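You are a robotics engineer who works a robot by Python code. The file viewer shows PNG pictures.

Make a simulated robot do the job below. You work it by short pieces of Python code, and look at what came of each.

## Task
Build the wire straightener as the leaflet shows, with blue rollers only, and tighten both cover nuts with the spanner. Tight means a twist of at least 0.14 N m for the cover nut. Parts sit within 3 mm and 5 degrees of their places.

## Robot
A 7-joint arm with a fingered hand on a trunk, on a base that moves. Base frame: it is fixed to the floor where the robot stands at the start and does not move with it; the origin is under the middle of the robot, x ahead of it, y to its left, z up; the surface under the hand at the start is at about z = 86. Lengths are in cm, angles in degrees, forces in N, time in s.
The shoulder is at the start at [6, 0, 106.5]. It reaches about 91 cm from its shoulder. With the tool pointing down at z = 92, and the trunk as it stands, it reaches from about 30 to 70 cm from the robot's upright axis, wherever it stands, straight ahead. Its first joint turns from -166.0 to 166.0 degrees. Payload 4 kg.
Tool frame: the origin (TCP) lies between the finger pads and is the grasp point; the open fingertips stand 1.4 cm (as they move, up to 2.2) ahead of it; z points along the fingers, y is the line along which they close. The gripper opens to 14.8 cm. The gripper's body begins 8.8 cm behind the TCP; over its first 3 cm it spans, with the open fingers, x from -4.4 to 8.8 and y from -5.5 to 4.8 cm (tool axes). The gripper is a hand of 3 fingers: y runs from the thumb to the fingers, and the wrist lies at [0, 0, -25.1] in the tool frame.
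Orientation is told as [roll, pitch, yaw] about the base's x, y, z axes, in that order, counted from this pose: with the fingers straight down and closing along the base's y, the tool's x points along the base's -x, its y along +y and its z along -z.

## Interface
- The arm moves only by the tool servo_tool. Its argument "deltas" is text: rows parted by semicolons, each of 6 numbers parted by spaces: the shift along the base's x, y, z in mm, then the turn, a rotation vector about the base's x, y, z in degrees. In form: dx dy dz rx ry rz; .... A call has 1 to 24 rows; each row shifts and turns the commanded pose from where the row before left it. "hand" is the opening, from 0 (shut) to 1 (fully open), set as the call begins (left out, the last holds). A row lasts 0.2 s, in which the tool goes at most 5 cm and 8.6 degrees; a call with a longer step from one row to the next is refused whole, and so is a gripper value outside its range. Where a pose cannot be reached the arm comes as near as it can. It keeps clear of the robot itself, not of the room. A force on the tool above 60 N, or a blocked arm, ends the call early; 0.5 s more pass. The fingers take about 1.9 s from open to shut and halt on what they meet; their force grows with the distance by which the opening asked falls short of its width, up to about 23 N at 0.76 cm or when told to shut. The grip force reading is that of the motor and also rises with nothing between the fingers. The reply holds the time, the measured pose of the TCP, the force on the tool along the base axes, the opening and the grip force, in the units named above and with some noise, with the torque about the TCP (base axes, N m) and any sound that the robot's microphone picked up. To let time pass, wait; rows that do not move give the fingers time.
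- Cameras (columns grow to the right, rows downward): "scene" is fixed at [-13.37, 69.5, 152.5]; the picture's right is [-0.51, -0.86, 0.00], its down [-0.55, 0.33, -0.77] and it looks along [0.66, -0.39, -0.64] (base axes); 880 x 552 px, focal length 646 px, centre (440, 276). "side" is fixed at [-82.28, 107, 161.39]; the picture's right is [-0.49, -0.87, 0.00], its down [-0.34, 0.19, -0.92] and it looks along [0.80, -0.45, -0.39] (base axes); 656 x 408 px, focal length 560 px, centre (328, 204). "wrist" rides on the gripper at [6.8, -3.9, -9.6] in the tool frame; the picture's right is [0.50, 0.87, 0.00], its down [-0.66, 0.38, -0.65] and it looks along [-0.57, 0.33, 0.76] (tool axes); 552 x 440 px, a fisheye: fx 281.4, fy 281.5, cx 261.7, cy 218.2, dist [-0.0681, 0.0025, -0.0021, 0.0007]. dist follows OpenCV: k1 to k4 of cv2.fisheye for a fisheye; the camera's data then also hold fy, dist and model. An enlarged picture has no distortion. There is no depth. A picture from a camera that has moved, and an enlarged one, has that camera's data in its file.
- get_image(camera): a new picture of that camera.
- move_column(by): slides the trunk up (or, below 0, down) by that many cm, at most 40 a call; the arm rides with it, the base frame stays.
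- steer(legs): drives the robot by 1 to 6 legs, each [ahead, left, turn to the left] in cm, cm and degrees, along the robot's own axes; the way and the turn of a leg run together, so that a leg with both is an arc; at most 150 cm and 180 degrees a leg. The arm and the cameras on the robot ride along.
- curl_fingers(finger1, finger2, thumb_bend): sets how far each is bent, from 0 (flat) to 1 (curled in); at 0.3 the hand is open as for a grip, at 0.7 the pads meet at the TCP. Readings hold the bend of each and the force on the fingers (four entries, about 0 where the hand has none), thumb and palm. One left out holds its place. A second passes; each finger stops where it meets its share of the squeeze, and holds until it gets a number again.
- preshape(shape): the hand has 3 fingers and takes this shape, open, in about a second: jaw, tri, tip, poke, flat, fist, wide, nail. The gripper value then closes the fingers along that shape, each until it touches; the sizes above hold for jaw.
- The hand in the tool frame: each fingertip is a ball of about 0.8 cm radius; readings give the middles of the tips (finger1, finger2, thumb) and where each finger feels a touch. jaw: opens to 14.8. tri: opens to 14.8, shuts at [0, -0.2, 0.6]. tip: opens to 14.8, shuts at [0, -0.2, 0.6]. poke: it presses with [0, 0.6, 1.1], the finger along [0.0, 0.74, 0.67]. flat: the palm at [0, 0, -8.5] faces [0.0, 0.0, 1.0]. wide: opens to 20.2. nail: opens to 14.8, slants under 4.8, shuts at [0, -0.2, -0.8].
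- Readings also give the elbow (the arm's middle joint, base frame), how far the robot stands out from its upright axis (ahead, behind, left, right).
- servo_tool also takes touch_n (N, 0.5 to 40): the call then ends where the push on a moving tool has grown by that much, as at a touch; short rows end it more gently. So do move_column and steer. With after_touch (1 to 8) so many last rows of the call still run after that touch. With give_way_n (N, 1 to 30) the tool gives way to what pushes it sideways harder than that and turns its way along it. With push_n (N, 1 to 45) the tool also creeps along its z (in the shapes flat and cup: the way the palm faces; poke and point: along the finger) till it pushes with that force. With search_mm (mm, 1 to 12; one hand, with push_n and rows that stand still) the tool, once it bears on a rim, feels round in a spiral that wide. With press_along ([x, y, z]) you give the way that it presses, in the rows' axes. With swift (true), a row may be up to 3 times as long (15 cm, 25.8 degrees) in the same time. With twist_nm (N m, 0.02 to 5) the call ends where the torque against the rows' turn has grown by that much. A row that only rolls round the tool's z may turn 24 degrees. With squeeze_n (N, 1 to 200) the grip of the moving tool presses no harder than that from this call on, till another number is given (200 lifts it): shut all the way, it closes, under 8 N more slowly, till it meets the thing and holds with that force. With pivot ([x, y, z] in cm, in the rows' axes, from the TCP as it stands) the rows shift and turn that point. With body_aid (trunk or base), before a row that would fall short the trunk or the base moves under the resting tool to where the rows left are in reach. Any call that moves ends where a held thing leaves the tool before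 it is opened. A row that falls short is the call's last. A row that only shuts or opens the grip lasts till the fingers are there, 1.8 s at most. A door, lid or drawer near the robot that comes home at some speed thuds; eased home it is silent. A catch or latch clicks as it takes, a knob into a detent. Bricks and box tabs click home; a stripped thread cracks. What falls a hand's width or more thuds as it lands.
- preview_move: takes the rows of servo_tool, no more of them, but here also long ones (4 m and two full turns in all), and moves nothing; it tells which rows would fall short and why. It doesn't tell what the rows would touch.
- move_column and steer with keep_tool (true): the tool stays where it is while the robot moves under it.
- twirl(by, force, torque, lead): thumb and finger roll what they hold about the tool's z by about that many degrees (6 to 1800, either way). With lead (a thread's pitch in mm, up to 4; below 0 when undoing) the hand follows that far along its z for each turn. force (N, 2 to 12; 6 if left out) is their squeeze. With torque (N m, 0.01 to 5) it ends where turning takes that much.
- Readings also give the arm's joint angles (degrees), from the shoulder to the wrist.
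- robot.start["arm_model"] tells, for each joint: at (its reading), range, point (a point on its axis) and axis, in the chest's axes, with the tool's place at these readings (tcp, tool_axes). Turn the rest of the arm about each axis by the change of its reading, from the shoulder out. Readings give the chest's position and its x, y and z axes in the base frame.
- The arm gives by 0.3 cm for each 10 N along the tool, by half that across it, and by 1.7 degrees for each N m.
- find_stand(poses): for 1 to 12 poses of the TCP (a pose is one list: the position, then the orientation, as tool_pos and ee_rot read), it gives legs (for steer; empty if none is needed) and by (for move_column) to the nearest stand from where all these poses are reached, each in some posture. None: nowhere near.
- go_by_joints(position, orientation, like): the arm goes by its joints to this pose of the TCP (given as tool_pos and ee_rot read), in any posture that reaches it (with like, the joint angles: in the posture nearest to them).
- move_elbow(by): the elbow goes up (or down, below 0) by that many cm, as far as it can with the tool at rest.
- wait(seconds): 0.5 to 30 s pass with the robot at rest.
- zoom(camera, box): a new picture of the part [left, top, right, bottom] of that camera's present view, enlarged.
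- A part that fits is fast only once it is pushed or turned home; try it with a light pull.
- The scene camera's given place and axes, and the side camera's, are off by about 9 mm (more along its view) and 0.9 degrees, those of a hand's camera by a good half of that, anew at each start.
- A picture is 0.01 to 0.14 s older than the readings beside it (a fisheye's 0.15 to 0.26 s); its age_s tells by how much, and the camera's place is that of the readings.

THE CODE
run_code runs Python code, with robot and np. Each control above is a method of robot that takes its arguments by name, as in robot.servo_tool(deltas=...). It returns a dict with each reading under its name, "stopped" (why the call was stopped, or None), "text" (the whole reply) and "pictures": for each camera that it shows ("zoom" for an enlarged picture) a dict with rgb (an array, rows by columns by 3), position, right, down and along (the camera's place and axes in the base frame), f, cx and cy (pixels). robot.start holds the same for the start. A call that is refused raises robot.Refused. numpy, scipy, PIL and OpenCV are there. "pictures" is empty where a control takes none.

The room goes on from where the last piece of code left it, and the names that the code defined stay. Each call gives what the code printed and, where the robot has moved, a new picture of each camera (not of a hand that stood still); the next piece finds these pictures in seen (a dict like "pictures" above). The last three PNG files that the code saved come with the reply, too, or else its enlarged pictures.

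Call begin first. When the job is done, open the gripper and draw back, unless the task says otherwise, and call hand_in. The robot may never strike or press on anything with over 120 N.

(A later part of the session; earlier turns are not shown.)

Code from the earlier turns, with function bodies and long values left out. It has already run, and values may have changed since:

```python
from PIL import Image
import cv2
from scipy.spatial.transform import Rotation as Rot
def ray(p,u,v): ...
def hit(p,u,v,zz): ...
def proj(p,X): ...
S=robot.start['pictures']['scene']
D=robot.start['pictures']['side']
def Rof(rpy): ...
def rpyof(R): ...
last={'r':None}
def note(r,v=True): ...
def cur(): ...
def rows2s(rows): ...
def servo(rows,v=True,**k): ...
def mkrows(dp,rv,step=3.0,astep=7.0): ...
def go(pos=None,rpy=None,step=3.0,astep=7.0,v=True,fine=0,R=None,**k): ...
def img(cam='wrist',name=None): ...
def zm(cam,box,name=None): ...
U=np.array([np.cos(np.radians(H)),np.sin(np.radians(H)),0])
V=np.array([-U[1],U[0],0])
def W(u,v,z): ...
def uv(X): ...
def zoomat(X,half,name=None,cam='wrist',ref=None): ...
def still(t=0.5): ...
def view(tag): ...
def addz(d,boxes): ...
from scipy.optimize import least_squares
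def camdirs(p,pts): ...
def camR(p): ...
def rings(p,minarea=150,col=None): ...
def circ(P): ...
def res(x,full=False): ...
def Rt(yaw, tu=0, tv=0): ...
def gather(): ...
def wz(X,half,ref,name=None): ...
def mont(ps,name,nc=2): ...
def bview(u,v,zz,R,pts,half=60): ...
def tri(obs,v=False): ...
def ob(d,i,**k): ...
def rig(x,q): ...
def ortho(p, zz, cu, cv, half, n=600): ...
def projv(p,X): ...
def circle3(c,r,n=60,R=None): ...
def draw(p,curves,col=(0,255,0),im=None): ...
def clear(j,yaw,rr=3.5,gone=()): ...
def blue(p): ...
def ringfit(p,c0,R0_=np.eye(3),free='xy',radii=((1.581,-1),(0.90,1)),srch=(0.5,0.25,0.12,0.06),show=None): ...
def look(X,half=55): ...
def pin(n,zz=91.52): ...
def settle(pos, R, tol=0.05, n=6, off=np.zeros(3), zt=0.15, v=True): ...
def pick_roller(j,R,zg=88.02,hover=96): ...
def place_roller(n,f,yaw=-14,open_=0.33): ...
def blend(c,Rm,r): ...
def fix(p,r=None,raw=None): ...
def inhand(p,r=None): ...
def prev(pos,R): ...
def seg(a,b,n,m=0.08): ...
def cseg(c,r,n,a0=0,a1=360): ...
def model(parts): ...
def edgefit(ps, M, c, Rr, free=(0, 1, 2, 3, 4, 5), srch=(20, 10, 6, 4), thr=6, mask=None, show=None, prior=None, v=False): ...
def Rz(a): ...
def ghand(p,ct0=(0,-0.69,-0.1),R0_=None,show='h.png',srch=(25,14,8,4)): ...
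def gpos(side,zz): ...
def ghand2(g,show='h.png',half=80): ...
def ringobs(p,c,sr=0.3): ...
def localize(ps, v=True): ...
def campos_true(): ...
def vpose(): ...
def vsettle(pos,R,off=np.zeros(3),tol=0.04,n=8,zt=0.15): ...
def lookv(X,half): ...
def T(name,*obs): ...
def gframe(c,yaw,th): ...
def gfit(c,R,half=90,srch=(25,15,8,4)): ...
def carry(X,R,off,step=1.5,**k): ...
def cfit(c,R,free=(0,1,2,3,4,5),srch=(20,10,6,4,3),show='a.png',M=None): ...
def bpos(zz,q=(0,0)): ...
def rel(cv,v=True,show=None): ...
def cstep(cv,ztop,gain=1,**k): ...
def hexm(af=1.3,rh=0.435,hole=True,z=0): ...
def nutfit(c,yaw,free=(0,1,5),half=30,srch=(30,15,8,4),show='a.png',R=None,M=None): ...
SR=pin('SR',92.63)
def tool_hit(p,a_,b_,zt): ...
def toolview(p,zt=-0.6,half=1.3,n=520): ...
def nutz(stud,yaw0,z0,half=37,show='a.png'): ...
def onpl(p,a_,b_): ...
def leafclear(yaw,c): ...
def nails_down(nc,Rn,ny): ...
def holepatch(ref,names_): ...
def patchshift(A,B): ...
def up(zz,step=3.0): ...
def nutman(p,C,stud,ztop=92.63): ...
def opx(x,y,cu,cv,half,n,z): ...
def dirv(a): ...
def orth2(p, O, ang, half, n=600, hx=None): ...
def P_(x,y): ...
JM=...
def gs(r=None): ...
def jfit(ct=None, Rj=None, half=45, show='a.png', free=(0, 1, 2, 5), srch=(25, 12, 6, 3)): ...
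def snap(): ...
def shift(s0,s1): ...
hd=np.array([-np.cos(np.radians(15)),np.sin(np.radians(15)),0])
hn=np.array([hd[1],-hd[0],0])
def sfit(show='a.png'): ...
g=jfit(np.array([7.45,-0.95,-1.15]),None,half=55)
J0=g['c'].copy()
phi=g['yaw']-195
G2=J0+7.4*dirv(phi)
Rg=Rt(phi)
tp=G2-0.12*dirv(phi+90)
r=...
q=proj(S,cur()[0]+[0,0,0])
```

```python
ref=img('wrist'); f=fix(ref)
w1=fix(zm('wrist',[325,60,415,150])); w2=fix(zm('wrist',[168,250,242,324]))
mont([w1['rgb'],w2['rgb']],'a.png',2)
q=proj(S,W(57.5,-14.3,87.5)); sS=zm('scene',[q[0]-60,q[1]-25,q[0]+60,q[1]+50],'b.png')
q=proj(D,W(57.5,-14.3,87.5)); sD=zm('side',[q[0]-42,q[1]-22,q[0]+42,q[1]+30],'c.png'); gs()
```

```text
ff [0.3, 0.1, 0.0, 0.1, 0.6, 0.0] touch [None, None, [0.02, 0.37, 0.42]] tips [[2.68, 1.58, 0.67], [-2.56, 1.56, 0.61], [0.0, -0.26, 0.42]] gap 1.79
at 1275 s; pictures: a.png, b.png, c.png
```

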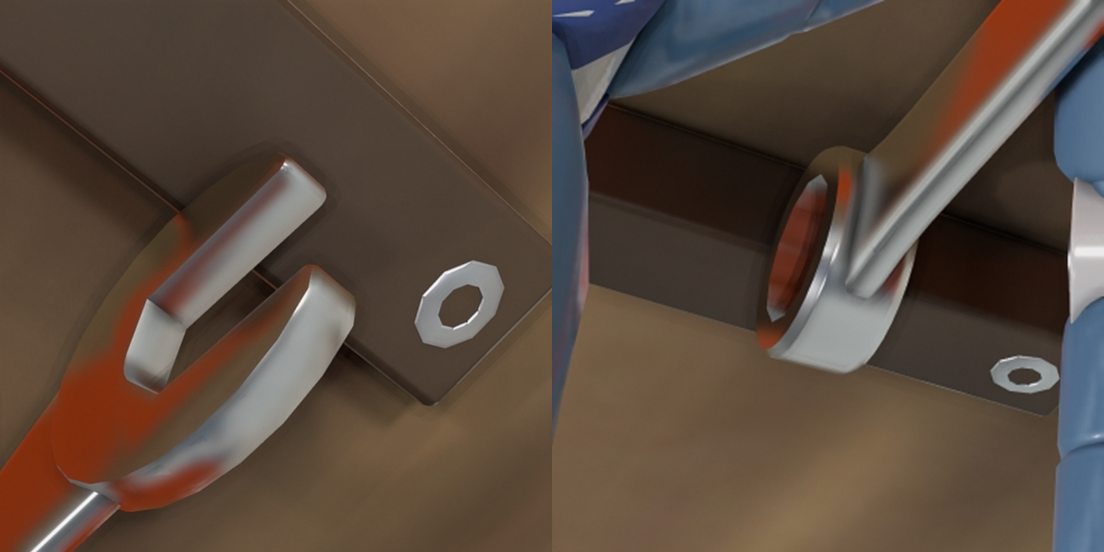

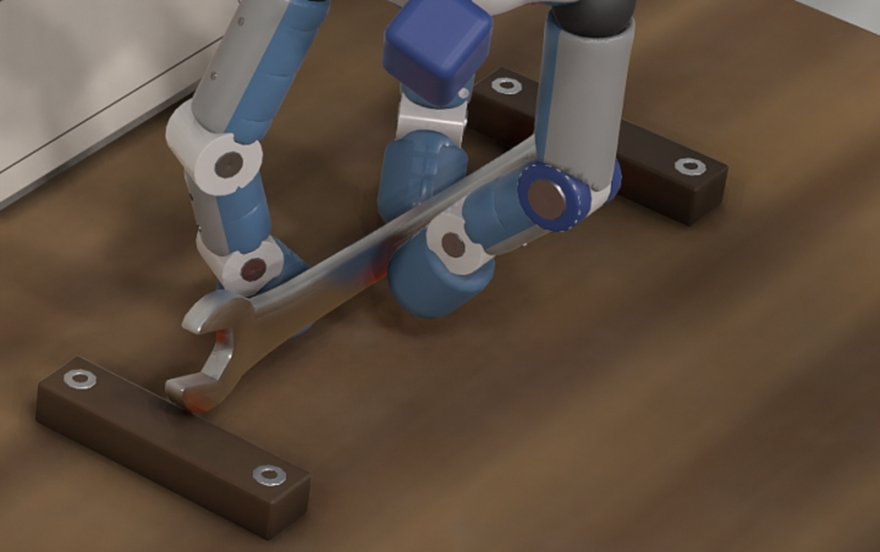

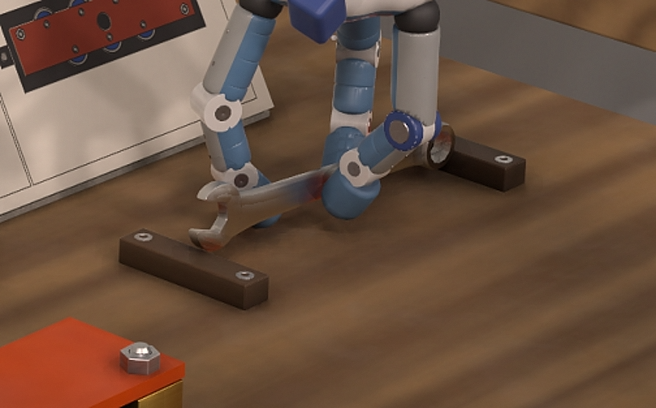

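```python
obj=np.array([[-0.385,-0.67,-0.6],[-0.385,0.67,-0.6],[1.0,-0.68,-0.6],[1.0,0.68,-0.6],[-0.385,-0.67,0],[1.0,-0.68,0]])
px=np.array([(149,298),(160,392),(284,156),(308,268),(186,327),(325,196)],float)
R_init=Rot.from_rotvec(dirv(phi+180)*90,degrees=True).as_matrix()@Rz(phi+195)
print(R_init[:,1],R_init[:,2]@U)
def ff_(x): return (projv(w1,x[:3]+obj@(Rot.from_rotvec(x[3:],degrees=True).as_matrix()@R_init).T)-px).ravel()
so=least_squares(ff_,np.r_[W(58.5,-6.3,88.3),0,0,0]); Rr=Rot.from_rotvec(so.x[3:],degrees=True).as_matrix()@R_init
print(uv(so.x[:3]),so.fun.round(1)); n_=Rr[:,2]; print('normal (u,v,z)',n_@U,n_@V,n_[2],' handle dir',(Rr@hd)@U,(Rr@hd)@V,(Rr@hd)[2])
print('ring',uv(so.x[:3]+Rr@(hd*15.22+[0,0,-0.3])),'tcp',uv(cur()[0]))
```

```text
[ 0.072 -0.249  0.966] 0.9999507089479319
[58.339 -6.326 88.651] [-4.9 -5.   0.2  2.7 -4.3  3.1  1.4 -2.6  4.6 -1.6  3.1  3.1]
normal (u,v,z) 0.9940340677797399 0.025257000238315154 -0.10610540057991864  handle dir 0.016907404453746992 -0.9967417919756942 -0.07886659497987072
ring [ 58.298 -21.504  87.482] tcp [ 57.361 -13.791  88.11 ]
at 1275 s; pictures: none, as the robot has not moved
```

```python
r=note(robot.curl_fingers(thumb_bend=0.42)); r=still(2); gs()
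r=servo([[0,0,1.5,0,0,0]]*4+[[0]*6]); gs()
for k in range(4):
    d=-0.1*U
    r=servo([[d[0]*10,d[1]*10,0,0,0,0]]*3+[[0]*6]*2); gs()
    if 'sound' in r['text']: print([l for l in r['text'].split('\n') if 'sound' in l])
    if k>0 and max(r['finger forces'][:2])<0.15 : pass
q=proj(S,W(57.5,-14.3,87.5)); sS=zm('scene',[q[0]-60,q[1]-25,q[0]+60,q[1]+50],'b.png')
q=proj(D,W(57.5,-14.3,87.5)); sD=zm('side',[q[0]-42,q[1]-22,q[0]+42,q[1]+30],'c.png')
```

```text
t 1276.1 pos [58.96, 2.04, 88.11] rot [0.2, -0.1, -73.9] F [0.15, -0.22, 0.02] T [-0.01, 0.01, 0.01] gap 3.16 gf 0.1 
  ff [0.0, 0.1, 0.0, 0.0, 0.1, 0.1] touch None tips [[2.62, 1.55, 0.58], [-2.56, 1.56, 0.61], [-0.01, -6.08, 0.51]] gap 6.52
t 1279.2 pos [58.88, 2.11, 88.73] rot [0.2, -0.1, -73.9] F [-0.7, -0.3, -0.3] T [-0.02, 0.02, 0.01] gap 6.52 gf 0.1 
  ff [0.1, 0.0, 0.0, 0.0, 0.0, 0.0] touch None tips [[2.62, 1.55, 0.58], [-2.56, 1.56, 0.61], [-0.01, -6.08, 0.51]] gap 6.52
t 1280.3 pos [58.56, 1.91, 88.78] rot [0.2, -0.1, -73.9] F [-0.57, -0.27, 0.25] T [-0.02, 0.0, -0.01] gap 6.52 gf 0.1 
  ff [0.1, 0.1, 0.0, 0.0, 0.0, 0.2] touch None tips [[2.62, 1.55, 0.58], [-2.56, 1.56, 0.61], [-0.01, -6.08, 0.51]] gap 6.52
t 1281.4 pos [58.3, 1.77, 88.85] rot [0.2, -0.1, -73.9] F [0.43, -0.13, 0.41] T [0.01, 0.01, 0.03] gap 6.52 gf 0.1 
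  ff [0.2, 0.1, 0.0, 0.0, 0.0, 0.0] touch None tips [[2.62, 1.55, 0.58], [-2.56, 1.56, 0.61], [-0.01, -6.08, 0.51]] gap 6.52
t 1282.5 pos [58.04, 1.66, 88.81] rot [0.2, -0.1, -73.9] F [0.05, 0.19, 0.42] T [-0.01, -0.05, -0.02] gap 6.52 gf 0.1 
  ff [0.1, 0.0, 0.1, 0.0, 0.0, 0.0] touch None tips [[2.62, 1.55, 0.58], [-2.56, 1.56, 0.61], [-0.01, -6.08, 0.51]] gap 6.52
t 1283.6 pos [57.63, 1.72, 88.76] rot [0.2, -0.1, -73.9] F [-0.02, 0.06, 0.01] T [0.02, 0.02, 0.02] gap 6.52 gf 0.0 
  ff [0.1, 0.0, 0.0, 0.0, 0.1, 0.1] touch None tips [[2.62, 1.55, 0.58], [-2.56, 1.56, 0.61], [-0.01, -6.08, 0.51]] gap 6.52
at 1284 s; pictures: scene, wrist, side, b.png, c.png
```

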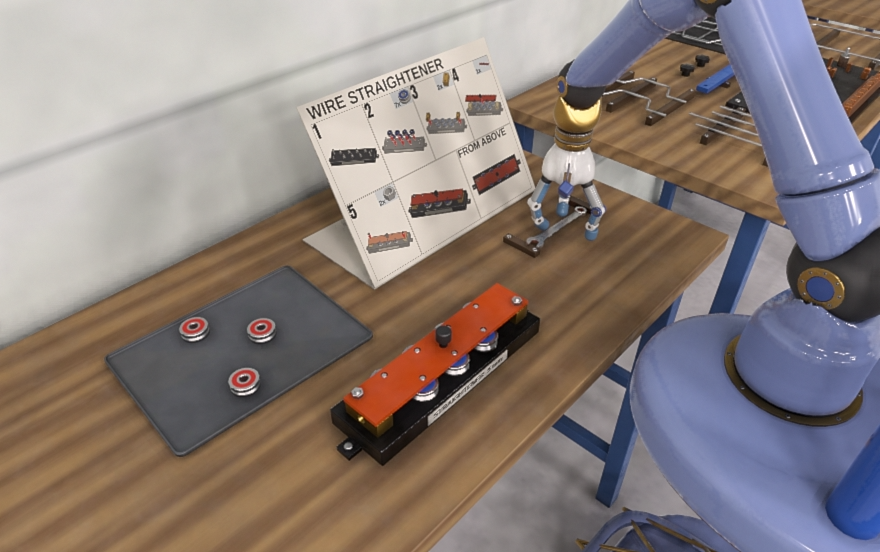

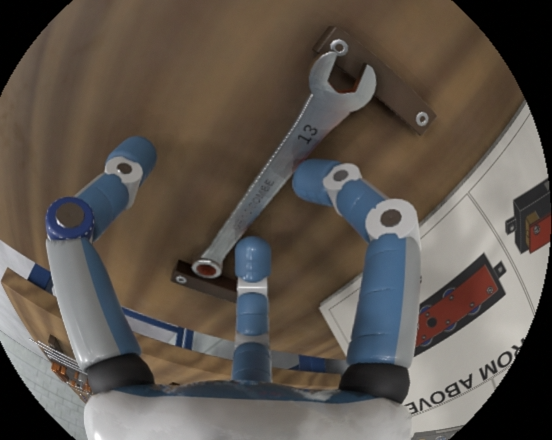

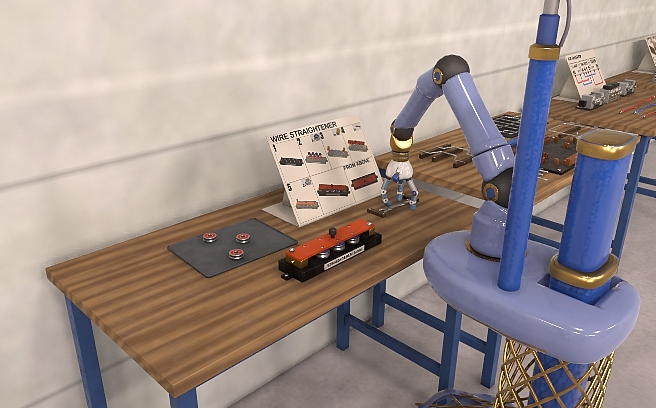

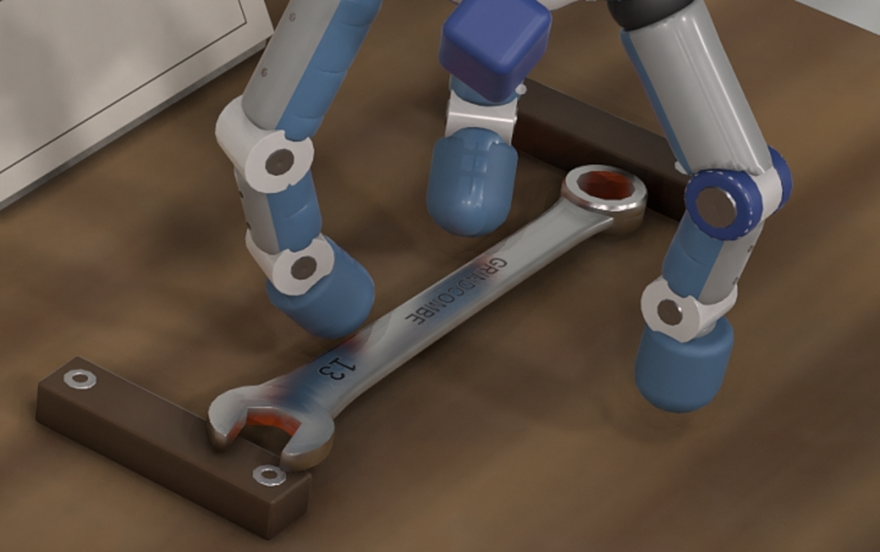

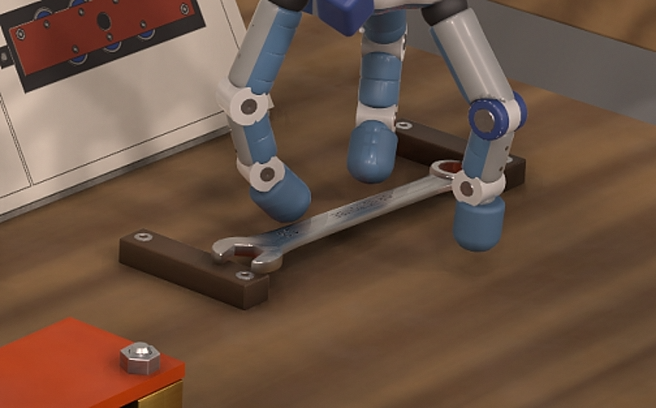

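```python
up(91.5,step=1.0)
note(robot.preshape(shape='nail'),False)
r=servo([[0]*6]*3,hand=0.3,v=False)
go(W(56.6,-13.7,89.3),R=Rt(-74.5),step=1.0)
r=still(0.5); ref=img('wrist')
pj=wz(W(56.4,-6.3,87.7),50,ref); pr=wz(W(56.4,-21.2,86.8),37,ref); pm=wz(W(56.4,-13.7,87.2),120,ref)
mont([ortho(pj,87.72,56.4,-6.3,3,600),ortho(pr,86.85,56.4,-21.2,3,600)],'c.png',2)
```

```text
t 1289.4 pos [58.35, 2.0, 89.27] rot [0.1, -0.2, -74.6] F [0.2, 0.1, -0.1] T [0.02, 0.01, 0.03] gap 4.36 gf 0.1
at 1290 s; pictures: scene, wrist, side, c.png
```

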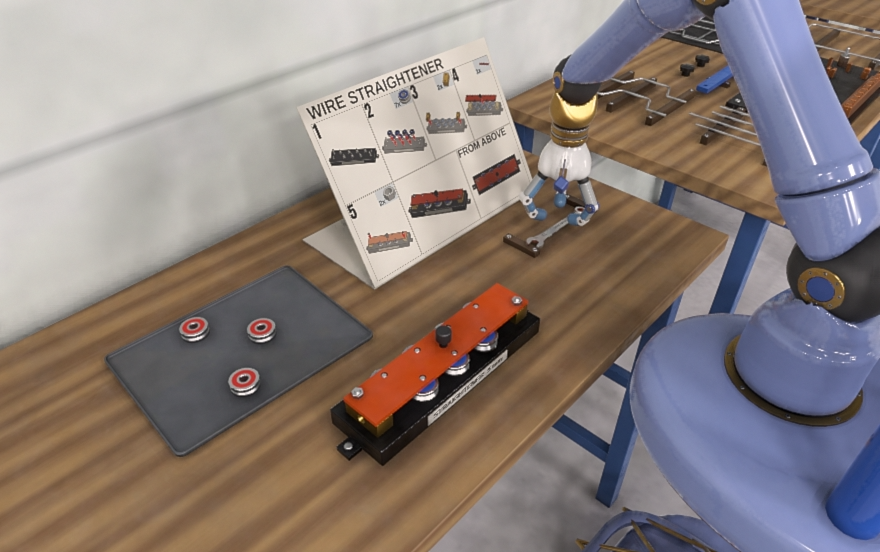

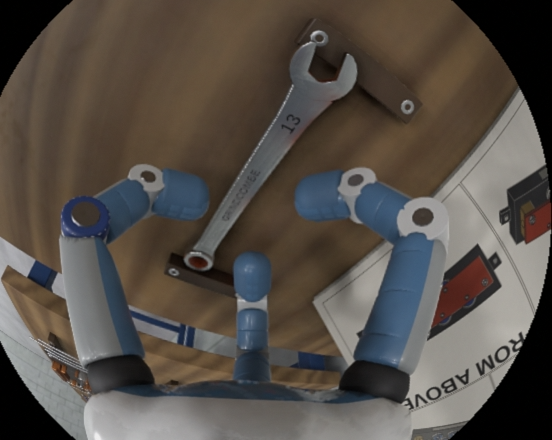

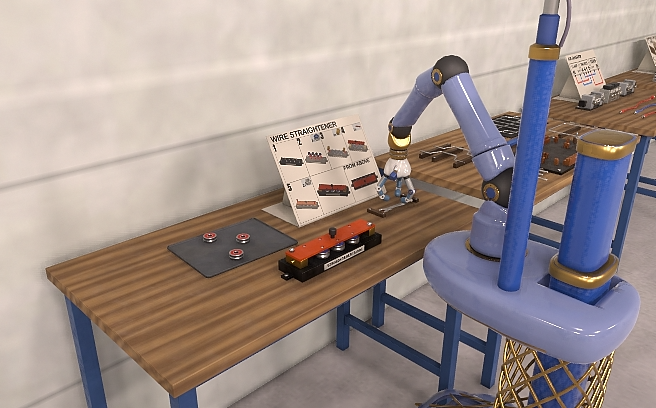

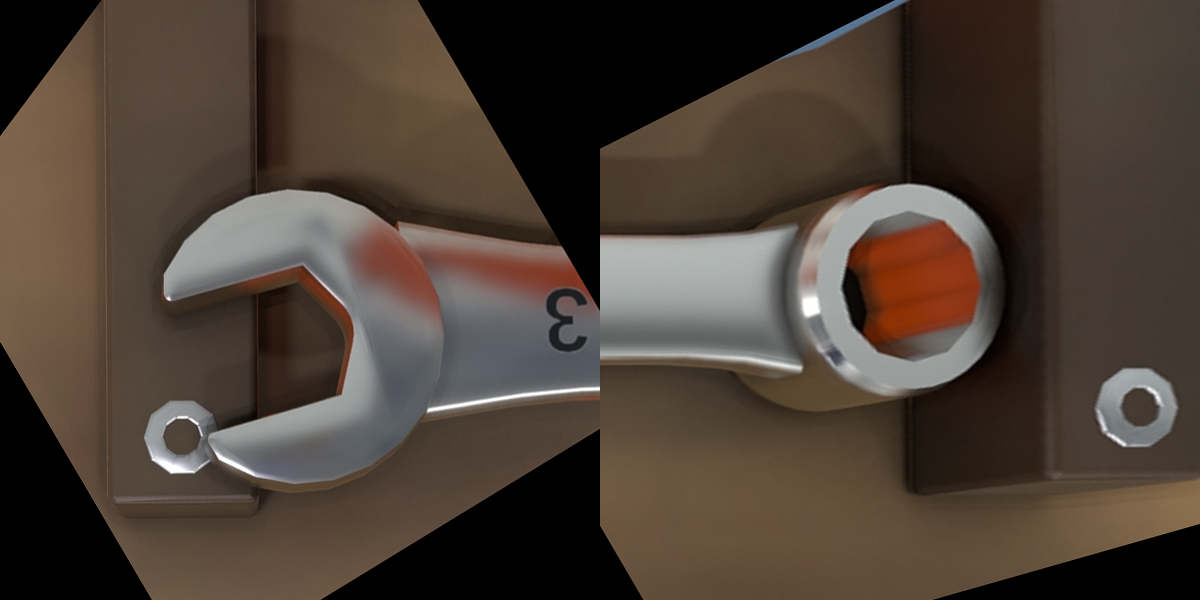

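```python
R_sp=Rot.from_rotvec(3.9*U,degrees=True).as_matrix()@Rz(-72.5+195)
g=edgefit(pj,JM,W(56.0,-6.15,87.75),R_sp,free=(0,1,5),srch=(20,10,5,3),thr=10,show='a.png'); print(uv(g['c']),g['yaw']-195,g['inl'])
Jc=g['c']; RGc=W(56.54,-21.3,86.85); phi=np.degrees(np.arctan2(*(RGc-Jc)[[1,0]])); print(phi)
G3=Jc+7.4*dirv(phi); G3[2]=86.98
Rg=Rt(phi,0,3.9); off=np.array([0,-0.55,-0.83])
servo([[0]*6]*2,hand=0.21,v=False)
carry(G3+[0,0,1.6],Rg,off,step=0.8); settle(G3+[0,0,1.3],Rg,off=off,tol=0.06)
p=look(G3,50); Image.fromarray(orth2(p,G3+[0,0,0.2],phi+180,3,600)).save('b.png'); gs()
```

```text
[55.989 -6.163 87.75 ] -72.62311246119552 59
-72.4155506031787
t 1292.3 pos [58.39, 2.14, 87.83] rot [0.2, 4.0, -72.4] F [0.4, 0.4, 0.7] T [-0.01, 0.0, -0.03] gap 3.03 gf 0.1 
settled err [ 0.045  0.021 -0.056] rot [0.2, 4.0, -72.5] n 3
  ff [0.1, 0.1, 0.0, 0.1, 0.0, 0.1] touch None tips [[2.13, 1.19, -0.83], [-2.06, 1.14, -0.81], [0.06, -2.37, -0.8]] gap 3.03
at 1294 s; pictures: scene, wrist, side, a.png, b.png
```

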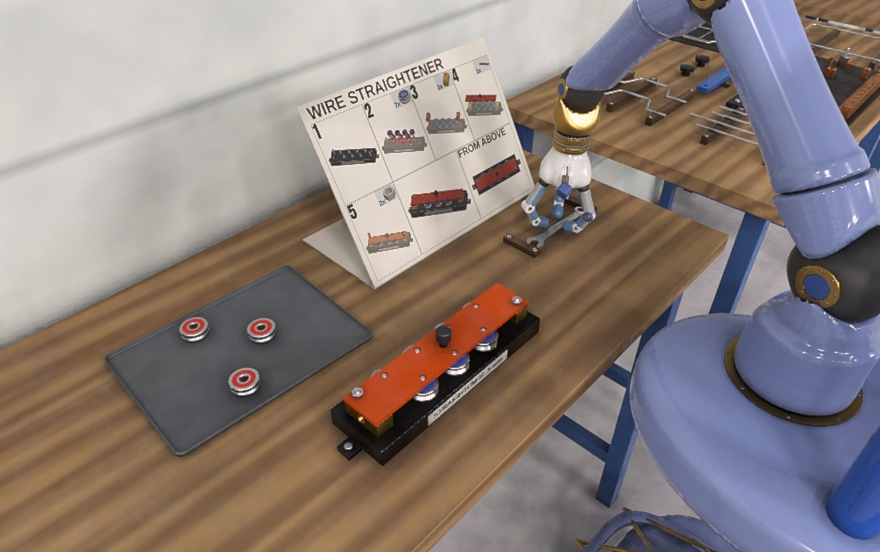

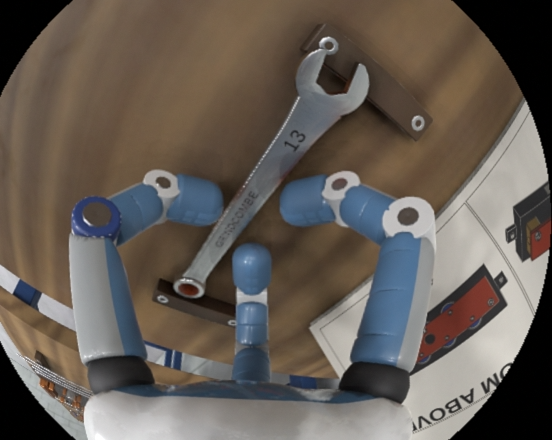

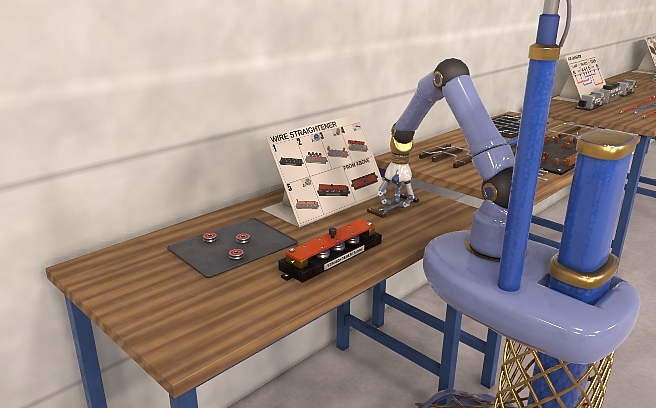

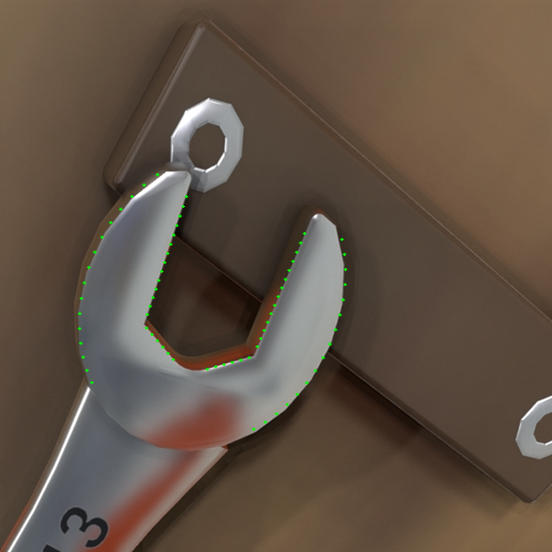

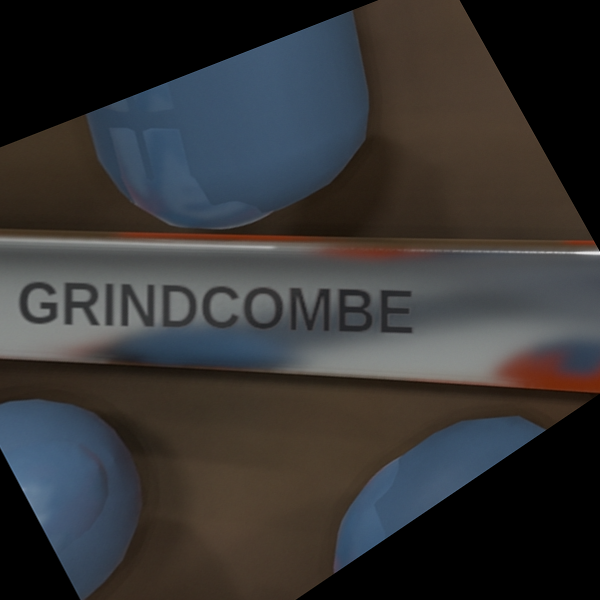

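```python
r=servo([[0,0,-1,0,0,0]]*13,touch_n=2.0); gs()
settle(G3+0.05*dirv(phi+90),Rg,off=np.array([0,-0.45,-0.83]),tol=0.08,zt=0.05); r=still(0.5); print(r['tool_pos'],r['mean force']); gs()
r=servo([[0]*6]*6,hand=0.135,squeeze_n=9); gs()
r=servo([[0]*6]*6,hand=0.105); gs()
r=still(1); gs(); print(r['mean force'])
zm('wrist',[200,180,290,270],'c.png');
q=proj(S,cur()[0]+[0,0,1]); zm('scene',[q[0]-45,q[1]-16,q[0]+45,q[1]+40],'b.png');
```

```text
t 1297.3 pos [58.31, 2.28, 86.13] rot [0.2, 4.0, -72.5] F [0.5, -0.7, 0.8] T [0.0, -0.06, -0.02] gap 3.04 gf 0.1 
  ff [0.0, 0.7, 0.0, 0.1, 0.1, 0.0] touch [None, [-2.08, 1.15, 0.04], None] tips [[2.13, 1.19, -0.83], [-2.06, 1.14, -0.81], [0.06, -2.37, -0.8]] gap 3.04
settled err [-0.071 -0.064  0.114] rot [0.3, 4.0, -72.5] n 5
[58.36, 2.24, 86.04] [0.28, -0.69, 2.04]
  ff [0.1, 2.2, 0.1, 0.0, 0.0, 0.0] touch [None, [-1.94, 0.94, -0.1], None] tips [[2.13, 1.19, -0.83], [-1.96, 1.2, -0.92], [0.06, -2.37, -0.8]] gap 3.1
t 1303.0 pos [58.34, 2.26, 86.01] rot [0.2, 4.0, -72.6] F [0.2, -0.31, 0.98] T [0.03, 0.0, 0.0] gap 2.0 gf 0.8 
  ff [0.7, 0.9, 0.1, 0.0, 1.7, 0.1] touch [[1.54, 0.25, -0.89], [-1.47, 0.3, -0.77], [0.01, -1.23, -0.79]] tips [[1.51, 0.86, -0.82], [-1.44, 0.9, -0.9], [0.03, -1.78, -0.75]] gap 2.0
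t 1304.6 pos [58.46, 2.24, 85.95] rot [0.2, 4.0, -72.6] F [-0.04, 0.0, 0.14] T [0.0, 0.04, 0.01] gap 1.71 gf 4.7 
  ff [3.1, 2.9, 0.1, 0.0, 6.0, 0.0] touch [[1.17, 0.13, -0.89], [-1.18, 0.29, -0.93], [0.01, -1.16, -0.93]] tips [[1.21, 0.83, -0.91], [-1.21, 0.78, -0.92], [-0.01, -1.73, -0.86]] gap 1.71
  ff [3.5, 3.4, 0.0, 0.1, 6.8, 0.0] touch [[1.3, 0.21, -0.92], [-1.21, 0.2, -0.91], [0.05, -1.2, -0.9]] tips [[1.21, 0.83, -0.91], [-1.29, 0.8, -1.02], [-0.01, -1.73, -0.86]] gap 1.76
[0.34, -0.14, -0.29]
at 1306 s; pictures: scene, wrist, side, c.png, b.png
```

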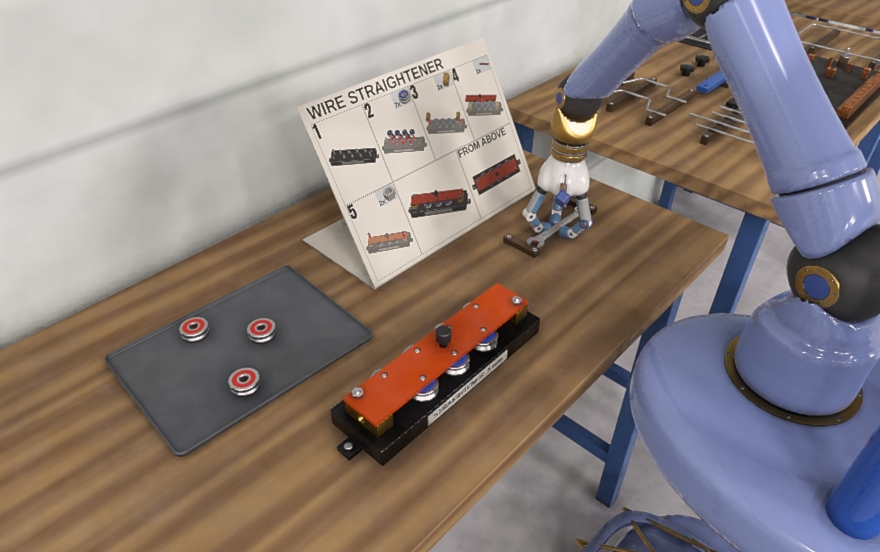

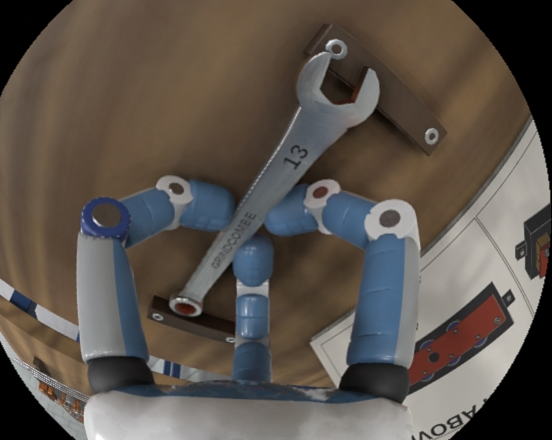

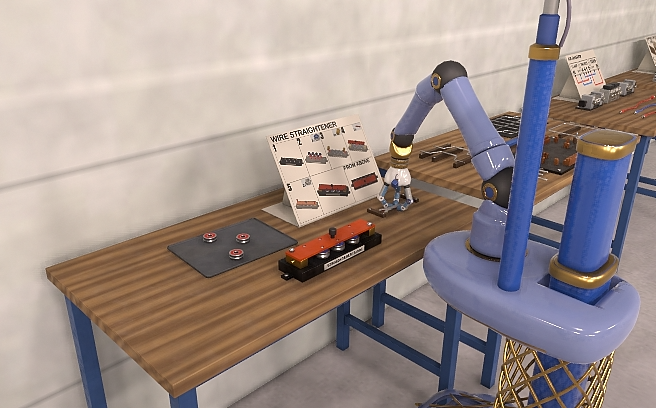

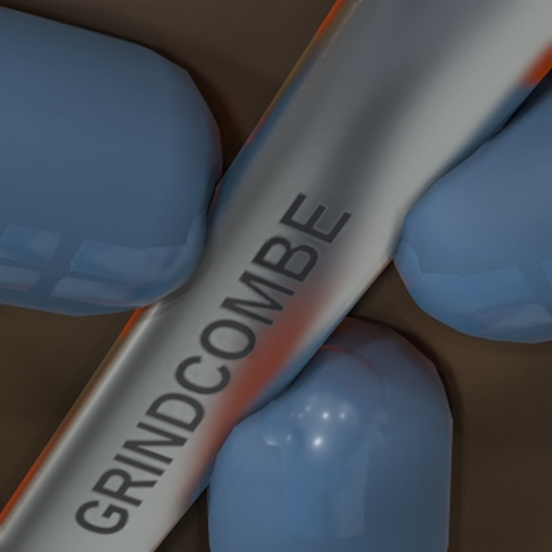

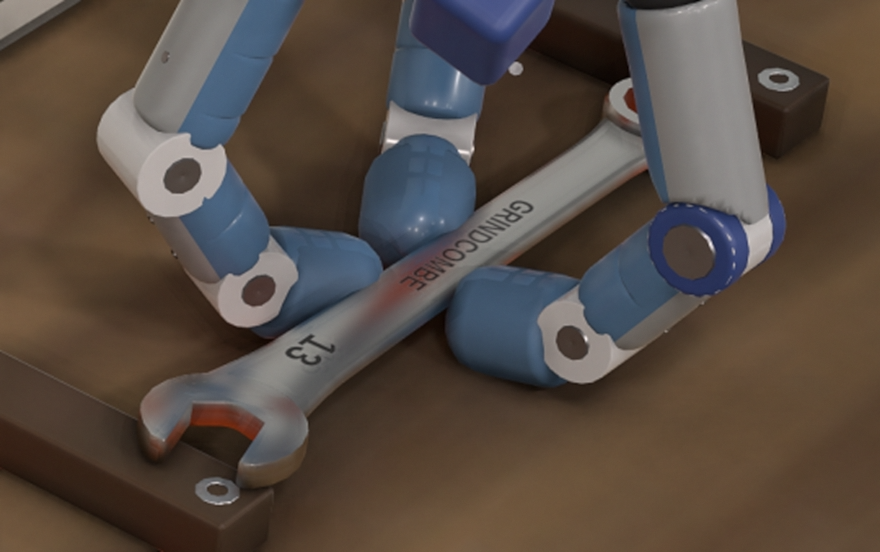

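```python
RM=model([cseg([0,0,0],0.735,24),cseg([0,0,0],1.03,14,90,270)])
def inhand(show=False,v=True):
    r=still(0.5); ref=img('wrist'); f=fix(ref); Rc=f['Rtool']; p0=f['ptool']
    c=p0+Rc@last['ct']; Rj=Rc@last['Rj']; rc=p0+Rc@last['rt']
    pj=wz(c,50,ref); pr=wz(rc,37,ref)
    gj=edgefit(pj,JM,c,Rj,free=(0,1,5),srch=(20,10,5,3),thr=10,show='a.png' if show else None)
    gr=edgefit(pr,RM,rc,Rj,free=(0,1,2,3,4),srch=(25,12,6,3),thr=10,show='b.png' if show else None)
    ct=pj['Rtool'].T@(gj['c']-pj['ptool']); rt=pr['Rtool'].T@(gr['c']-pr['ptool'])
    qj=proj(f,gj['c']); qr=proj(f,gr['c'])
    if v: print('t',r['t'],'jaw',ct,gj['inl'],'px',np.round(qj,1),'| ring',rt,gr['inl'],'px',np.round(qr,1),'roll %.1f'%np.degrees(np.arcsin((gr['R']@hn)[2])))
    if gj['inl']>40: last['ct']=ct; last['Rj']=pj['Rtool'].T@gj['R']
    if gr['inl']>25: last['rt']=rt
    return gj,gr
last['ct']=np.array([7.45,-0.45,-1.25]); last['rt']=np.array([-7.8,-0.45,-1.4])
last['Rj']=Rt(0).T@Rz(195)
inhand()
r=servo([[0,0,2,0,0,0]]*10+[[0]*6]); gs()
p0,_=cur(); go(p0+[0,0,0.3],R=Rt(-72.5),astep=1.5,step=0.5); gs()
for k in range(3):
    inhand(show=k==2); gs()
    if k<2: still(10)
```

```text
t 1306.1 jaw [ 7.411 -0.683 -1.253] 22 px [343.  87.] | ring [-7.806 -0.48  -1.467] 36 px [185.6 308.9] roll -0.2
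t 1308.4 pos [58.34, 2.3, 88.05] rot [0.2, 4.0, -72.6] F [-0.7, 0.0, -0.3] T [0.02, 0.02, 0.0] gap 1.73 gf 5.6 
  ff [3.5, 3.4, 0.0, 0.0, 7.0, 0.0] touch [[1.33, 0.17, -0.86], [-1.14, 0.18, -0.91], [0.01, -1.21, -0.91]] tips [[1.21, 0.83, -0.91], [-1.24, 0.77, -1.07], [-0.01, -1.73, -0.86]] gap 1.73
t 1309.4 pos [58.39, 2.21, 88.23] rot [-0.2, 0.2, -72.3] F [-1.0, 0.7, -0.9] T [0.02, 0.0, 0.01] gap 1.73 gf 6.4 
  ff [3.5, 3.4, 0.0, 0.0, 7.0, 0.0] touch [[1.3, 0.16, -0.95], [-1.2, 0.21, -0.86], [-0.01, -1.2, -0.96]] tips [[1.21, 0.83, -0.91], [-1.24, 0.77, -1.07], [-0.01, -1.73, -0.86]] gap 1.73
t 1309.9 jaw [ 7.423 -0.412 -1.25 ] 5 px [349.3  91.2] | ring [-7.856 -0.473 -1.554] 36 px [185.3 310.3] roll -1.5
  ff [3.5, 3.4, 0.1, 0.1, 6.9, 0.0] touch [[1.28, 0.22, -0.9], [-1.2, 0.17, -0.89], [0.01, -1.22, -0.88]] tips [[1.21, 0.83, -0.91], [-1.24, 0.77, -1.07], [-0.01, -1.73, -0.86]] gap 1.73
t 1320.4 jaw [ 7.441 -0.409 -1.25 ] 5 px [349.7  90.8] | ring [-7.844 -0.476 -1.561] 35 px [185.3 310.4] roll -1.5
  ff [3.5, 3.3, 0.0, 0.1, 7.0, 0.0] touch [[1.25, 0.22, -0.91], [-1.18, 0.17, -0.87], [-0.02, -1.18, -0.91]] tips [[1.21, 0.83, -0.91], [-1.24, 0.77, -1.07], [-0.01, -1.73, -0.86]] gap 1.73
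t 1330.9 jaw [ 7.418 -0.399 -1.25 ] 5 px [349.5  91.5] | ring [-7.84  -0.476 -1.563] 35 px [185.3 310.4] roll -1.4
  ff [3.4, 3.4, 0.0, 0.0, 7.0, 0.1] touch [[1.29, 0.19, -0.84], [-1.26, 0.22, -0.9], [-0.07, -1.18, -0.85]] tips [[1.21, 0.83, -0.91], [-1.24, 0.77, -1.07], [-0.01, -1.73, -0.86]] gap 1.73
at 1331 s; pictures: scene, wrist, side, a.png, b.png
```

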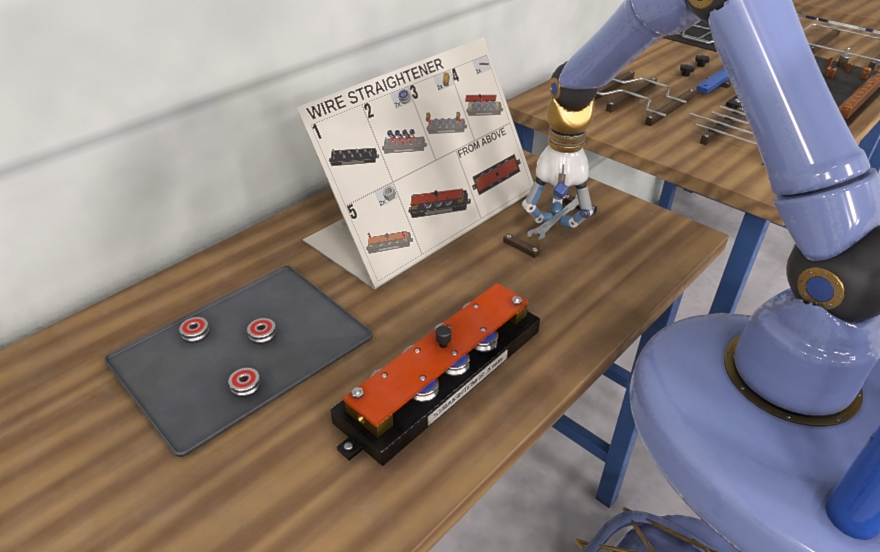

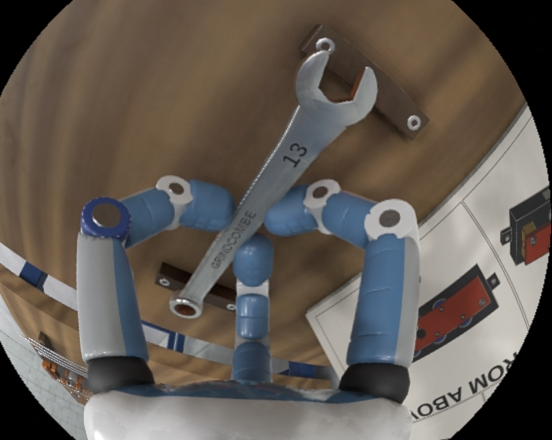

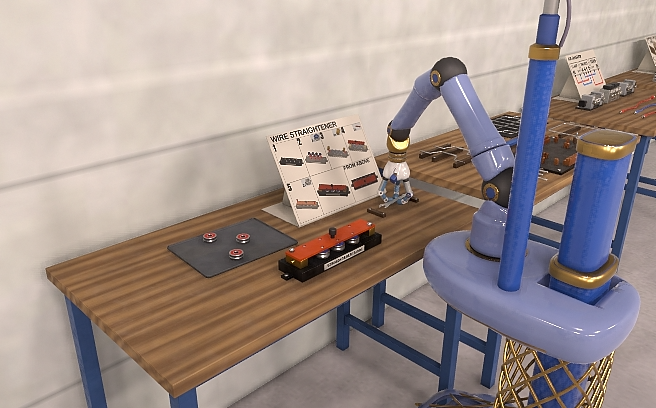

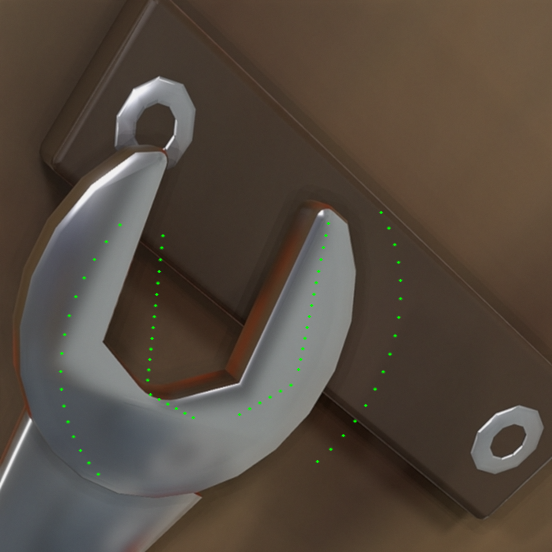

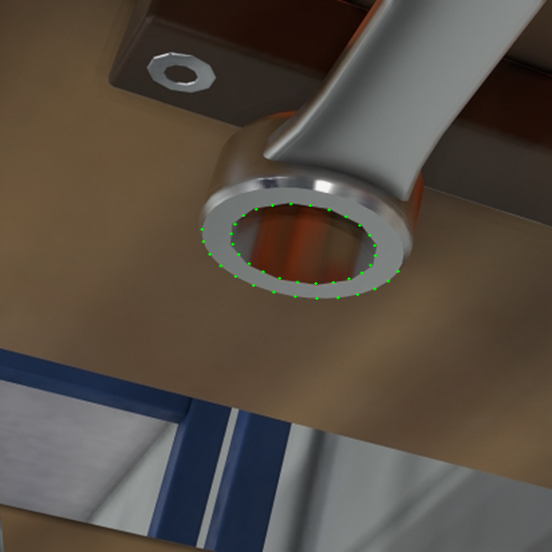

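```python
last['ct']=np.array([7.45,-0.75,-1.2])
g=jfit(half=52); print('Rj yaw in tool',g['yaw']-last['r']['ee_rot'][2])
ctz=g['ct'][2]
g=jfit(half=52,free=(0,1,5),srch=(6,3)) 
p0,_=cur(); go(np.r_[p0[:2],93.5],step=1.0,v=False)
JD=110.3
def Rfor(jd):
    # upright tool yaw that gives jaw direction jd
    a=Rt(0)@last['Rj']; return Rt(jd-np.degrees(np.arctan2(a[1,0],a[0,0])))
Rw=Rfor(JD)
NR=np.r_[SR[:2]+[0.02,0.03],92.37]
carry(NR-2.6*dirv(JD)+[0,0,2.2],Rw,last['ct'],step=1.2,astep=3); gs()
inhand(True);
```

```text
jaw [55.367  9.016 89.44 ] yaw 124.3 ct [ 7.384 -0.776 -1.147] inl 52 66
Rj yaw in tool 196.49136937970138
jaw [55.364  9.019 89.44 ] yaw 124.3 ct [ 7.387 -0.778 -1.147] inl 52 64
t 1337.3 pos [42.97, 14.24, 93.38] rot [-0.3, -0.2, -86.3] F [0.8, 0.0, -0.4] T [-0.01, -0.03, 0.01] gap 1.73 gf 6.1 
  ff [3.5, 3.5, 0.1, 0.1, 6.9, 0.0] touch [[1.33, 0.25, -0.85], [-1.21, 0.15, -0.9], [0.08, -1.24, -0.85]] tips [[1.21, 0.83, -0.91], [-1.24, 0.77, -1.07], [-0.01, -1.73, -0.86]] gap 1.73
t 1337.8 jaw [ 7.393 -0.785 -1.147] 46 px [339.5  85. ] | ring [-7.118 -0.641 -1.878] 18 px [185.5 309.2] roll -2.0
at 1338 s; pictures: scene, wrist, side, a.png, b.png
```

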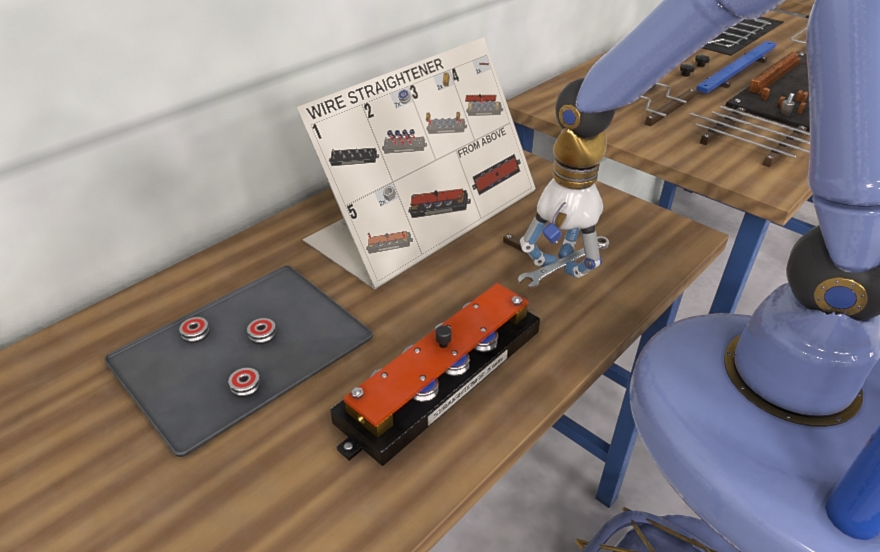

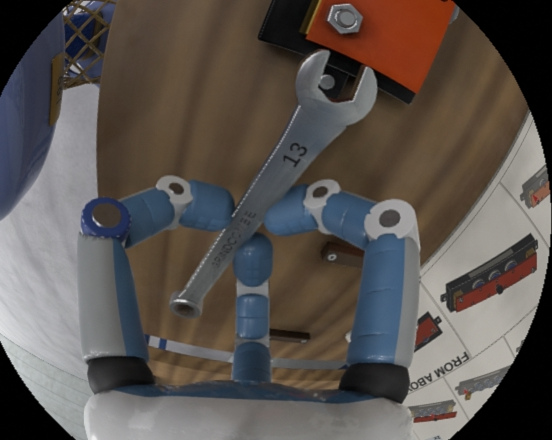

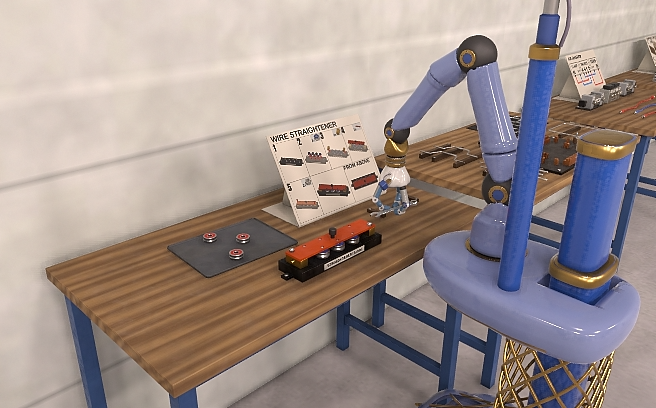

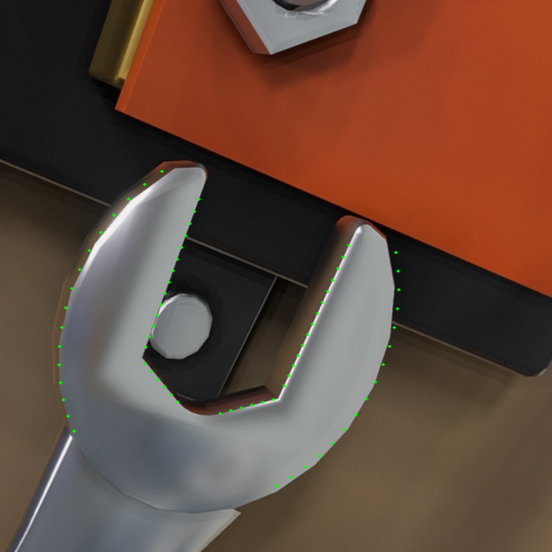

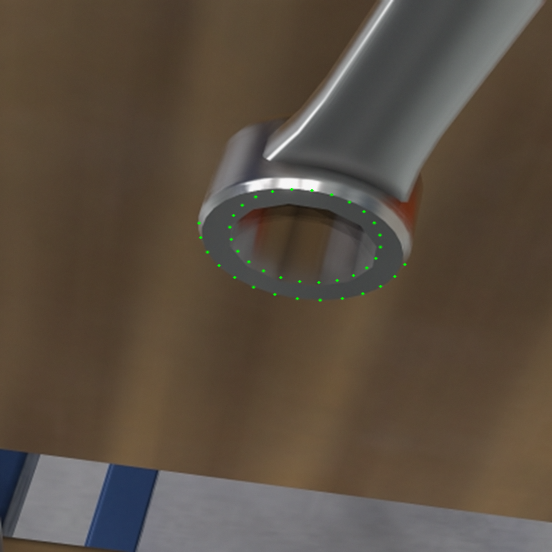

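```python
last['ct'][2]=-1.15
def plan(Nc,jd,name='a.png',half=62,zt=None):
    r=still(0.5); p0,Rc=cur(); J=p0+Rc@last['ct']; ref=img('wrist'); p=wz((J+Nc)/2,half,ref)
    J=p['ptool']+p['Rtool']@last['ct']
    O=np.r_[Nc[:2]-0.9*dirv(jd)[:2],zt or Nc[2]]
    im=orth2(p,O,jd,1.8,720,hx=2.6)   # 200 px/cm
    for y in (360-130,360,360+130): cv2.line(im,(0,y),(40,y),(0,255,0),1); cv2.line(im,(1000,y),(1040,y),(0,255,0),1)
    Image.fromarray(im).save(name); print('jaw z %.2f'%J[2],'along %.2f lateral %.2f'%((J-Nc)@dirv(jd),(J-Nc)@dirv(jd+90)),'F',r['mean force'])
    return p,O
carry(NR-2.2*dirv(JD)+[0,0,0.6],Rw,last['ct'],step=0.5)
settle(NR-2.1*dirv(JD)+[0,0,0.15],Rw,off=last['ct'],tol=0.05,zt=0.05)
p,O=plan(NR,JD)
q=proj(D,NR); zm('side',[q[0]-22,q[1]-10,q[0]+30,q[1]+22],'b.png')
q=proj(S,NR); zm('scene',[q[0]-25,q[1]-12,q[0]+40,q[1]+28],'c.png');
```

```text
t 1339.0 pos [43.04, 14.77, 91.81] rot [0.3, 0.0, -86.3] F [-0.5, 0.6, -0.8] T [0.0, -0.01, 0.02] gap 1.73 gf 5.9 
settled err [-0.033 -0.069 -0.066] rot [-0.2, 0.1, -86.1] n 5
jaw z 92.58 along -2.04 lateral -0.02 F [0.04, -0.24, -0.57]
at 1343 s; pictures: scene, wrist, side, a.png, b.png, c.png
```

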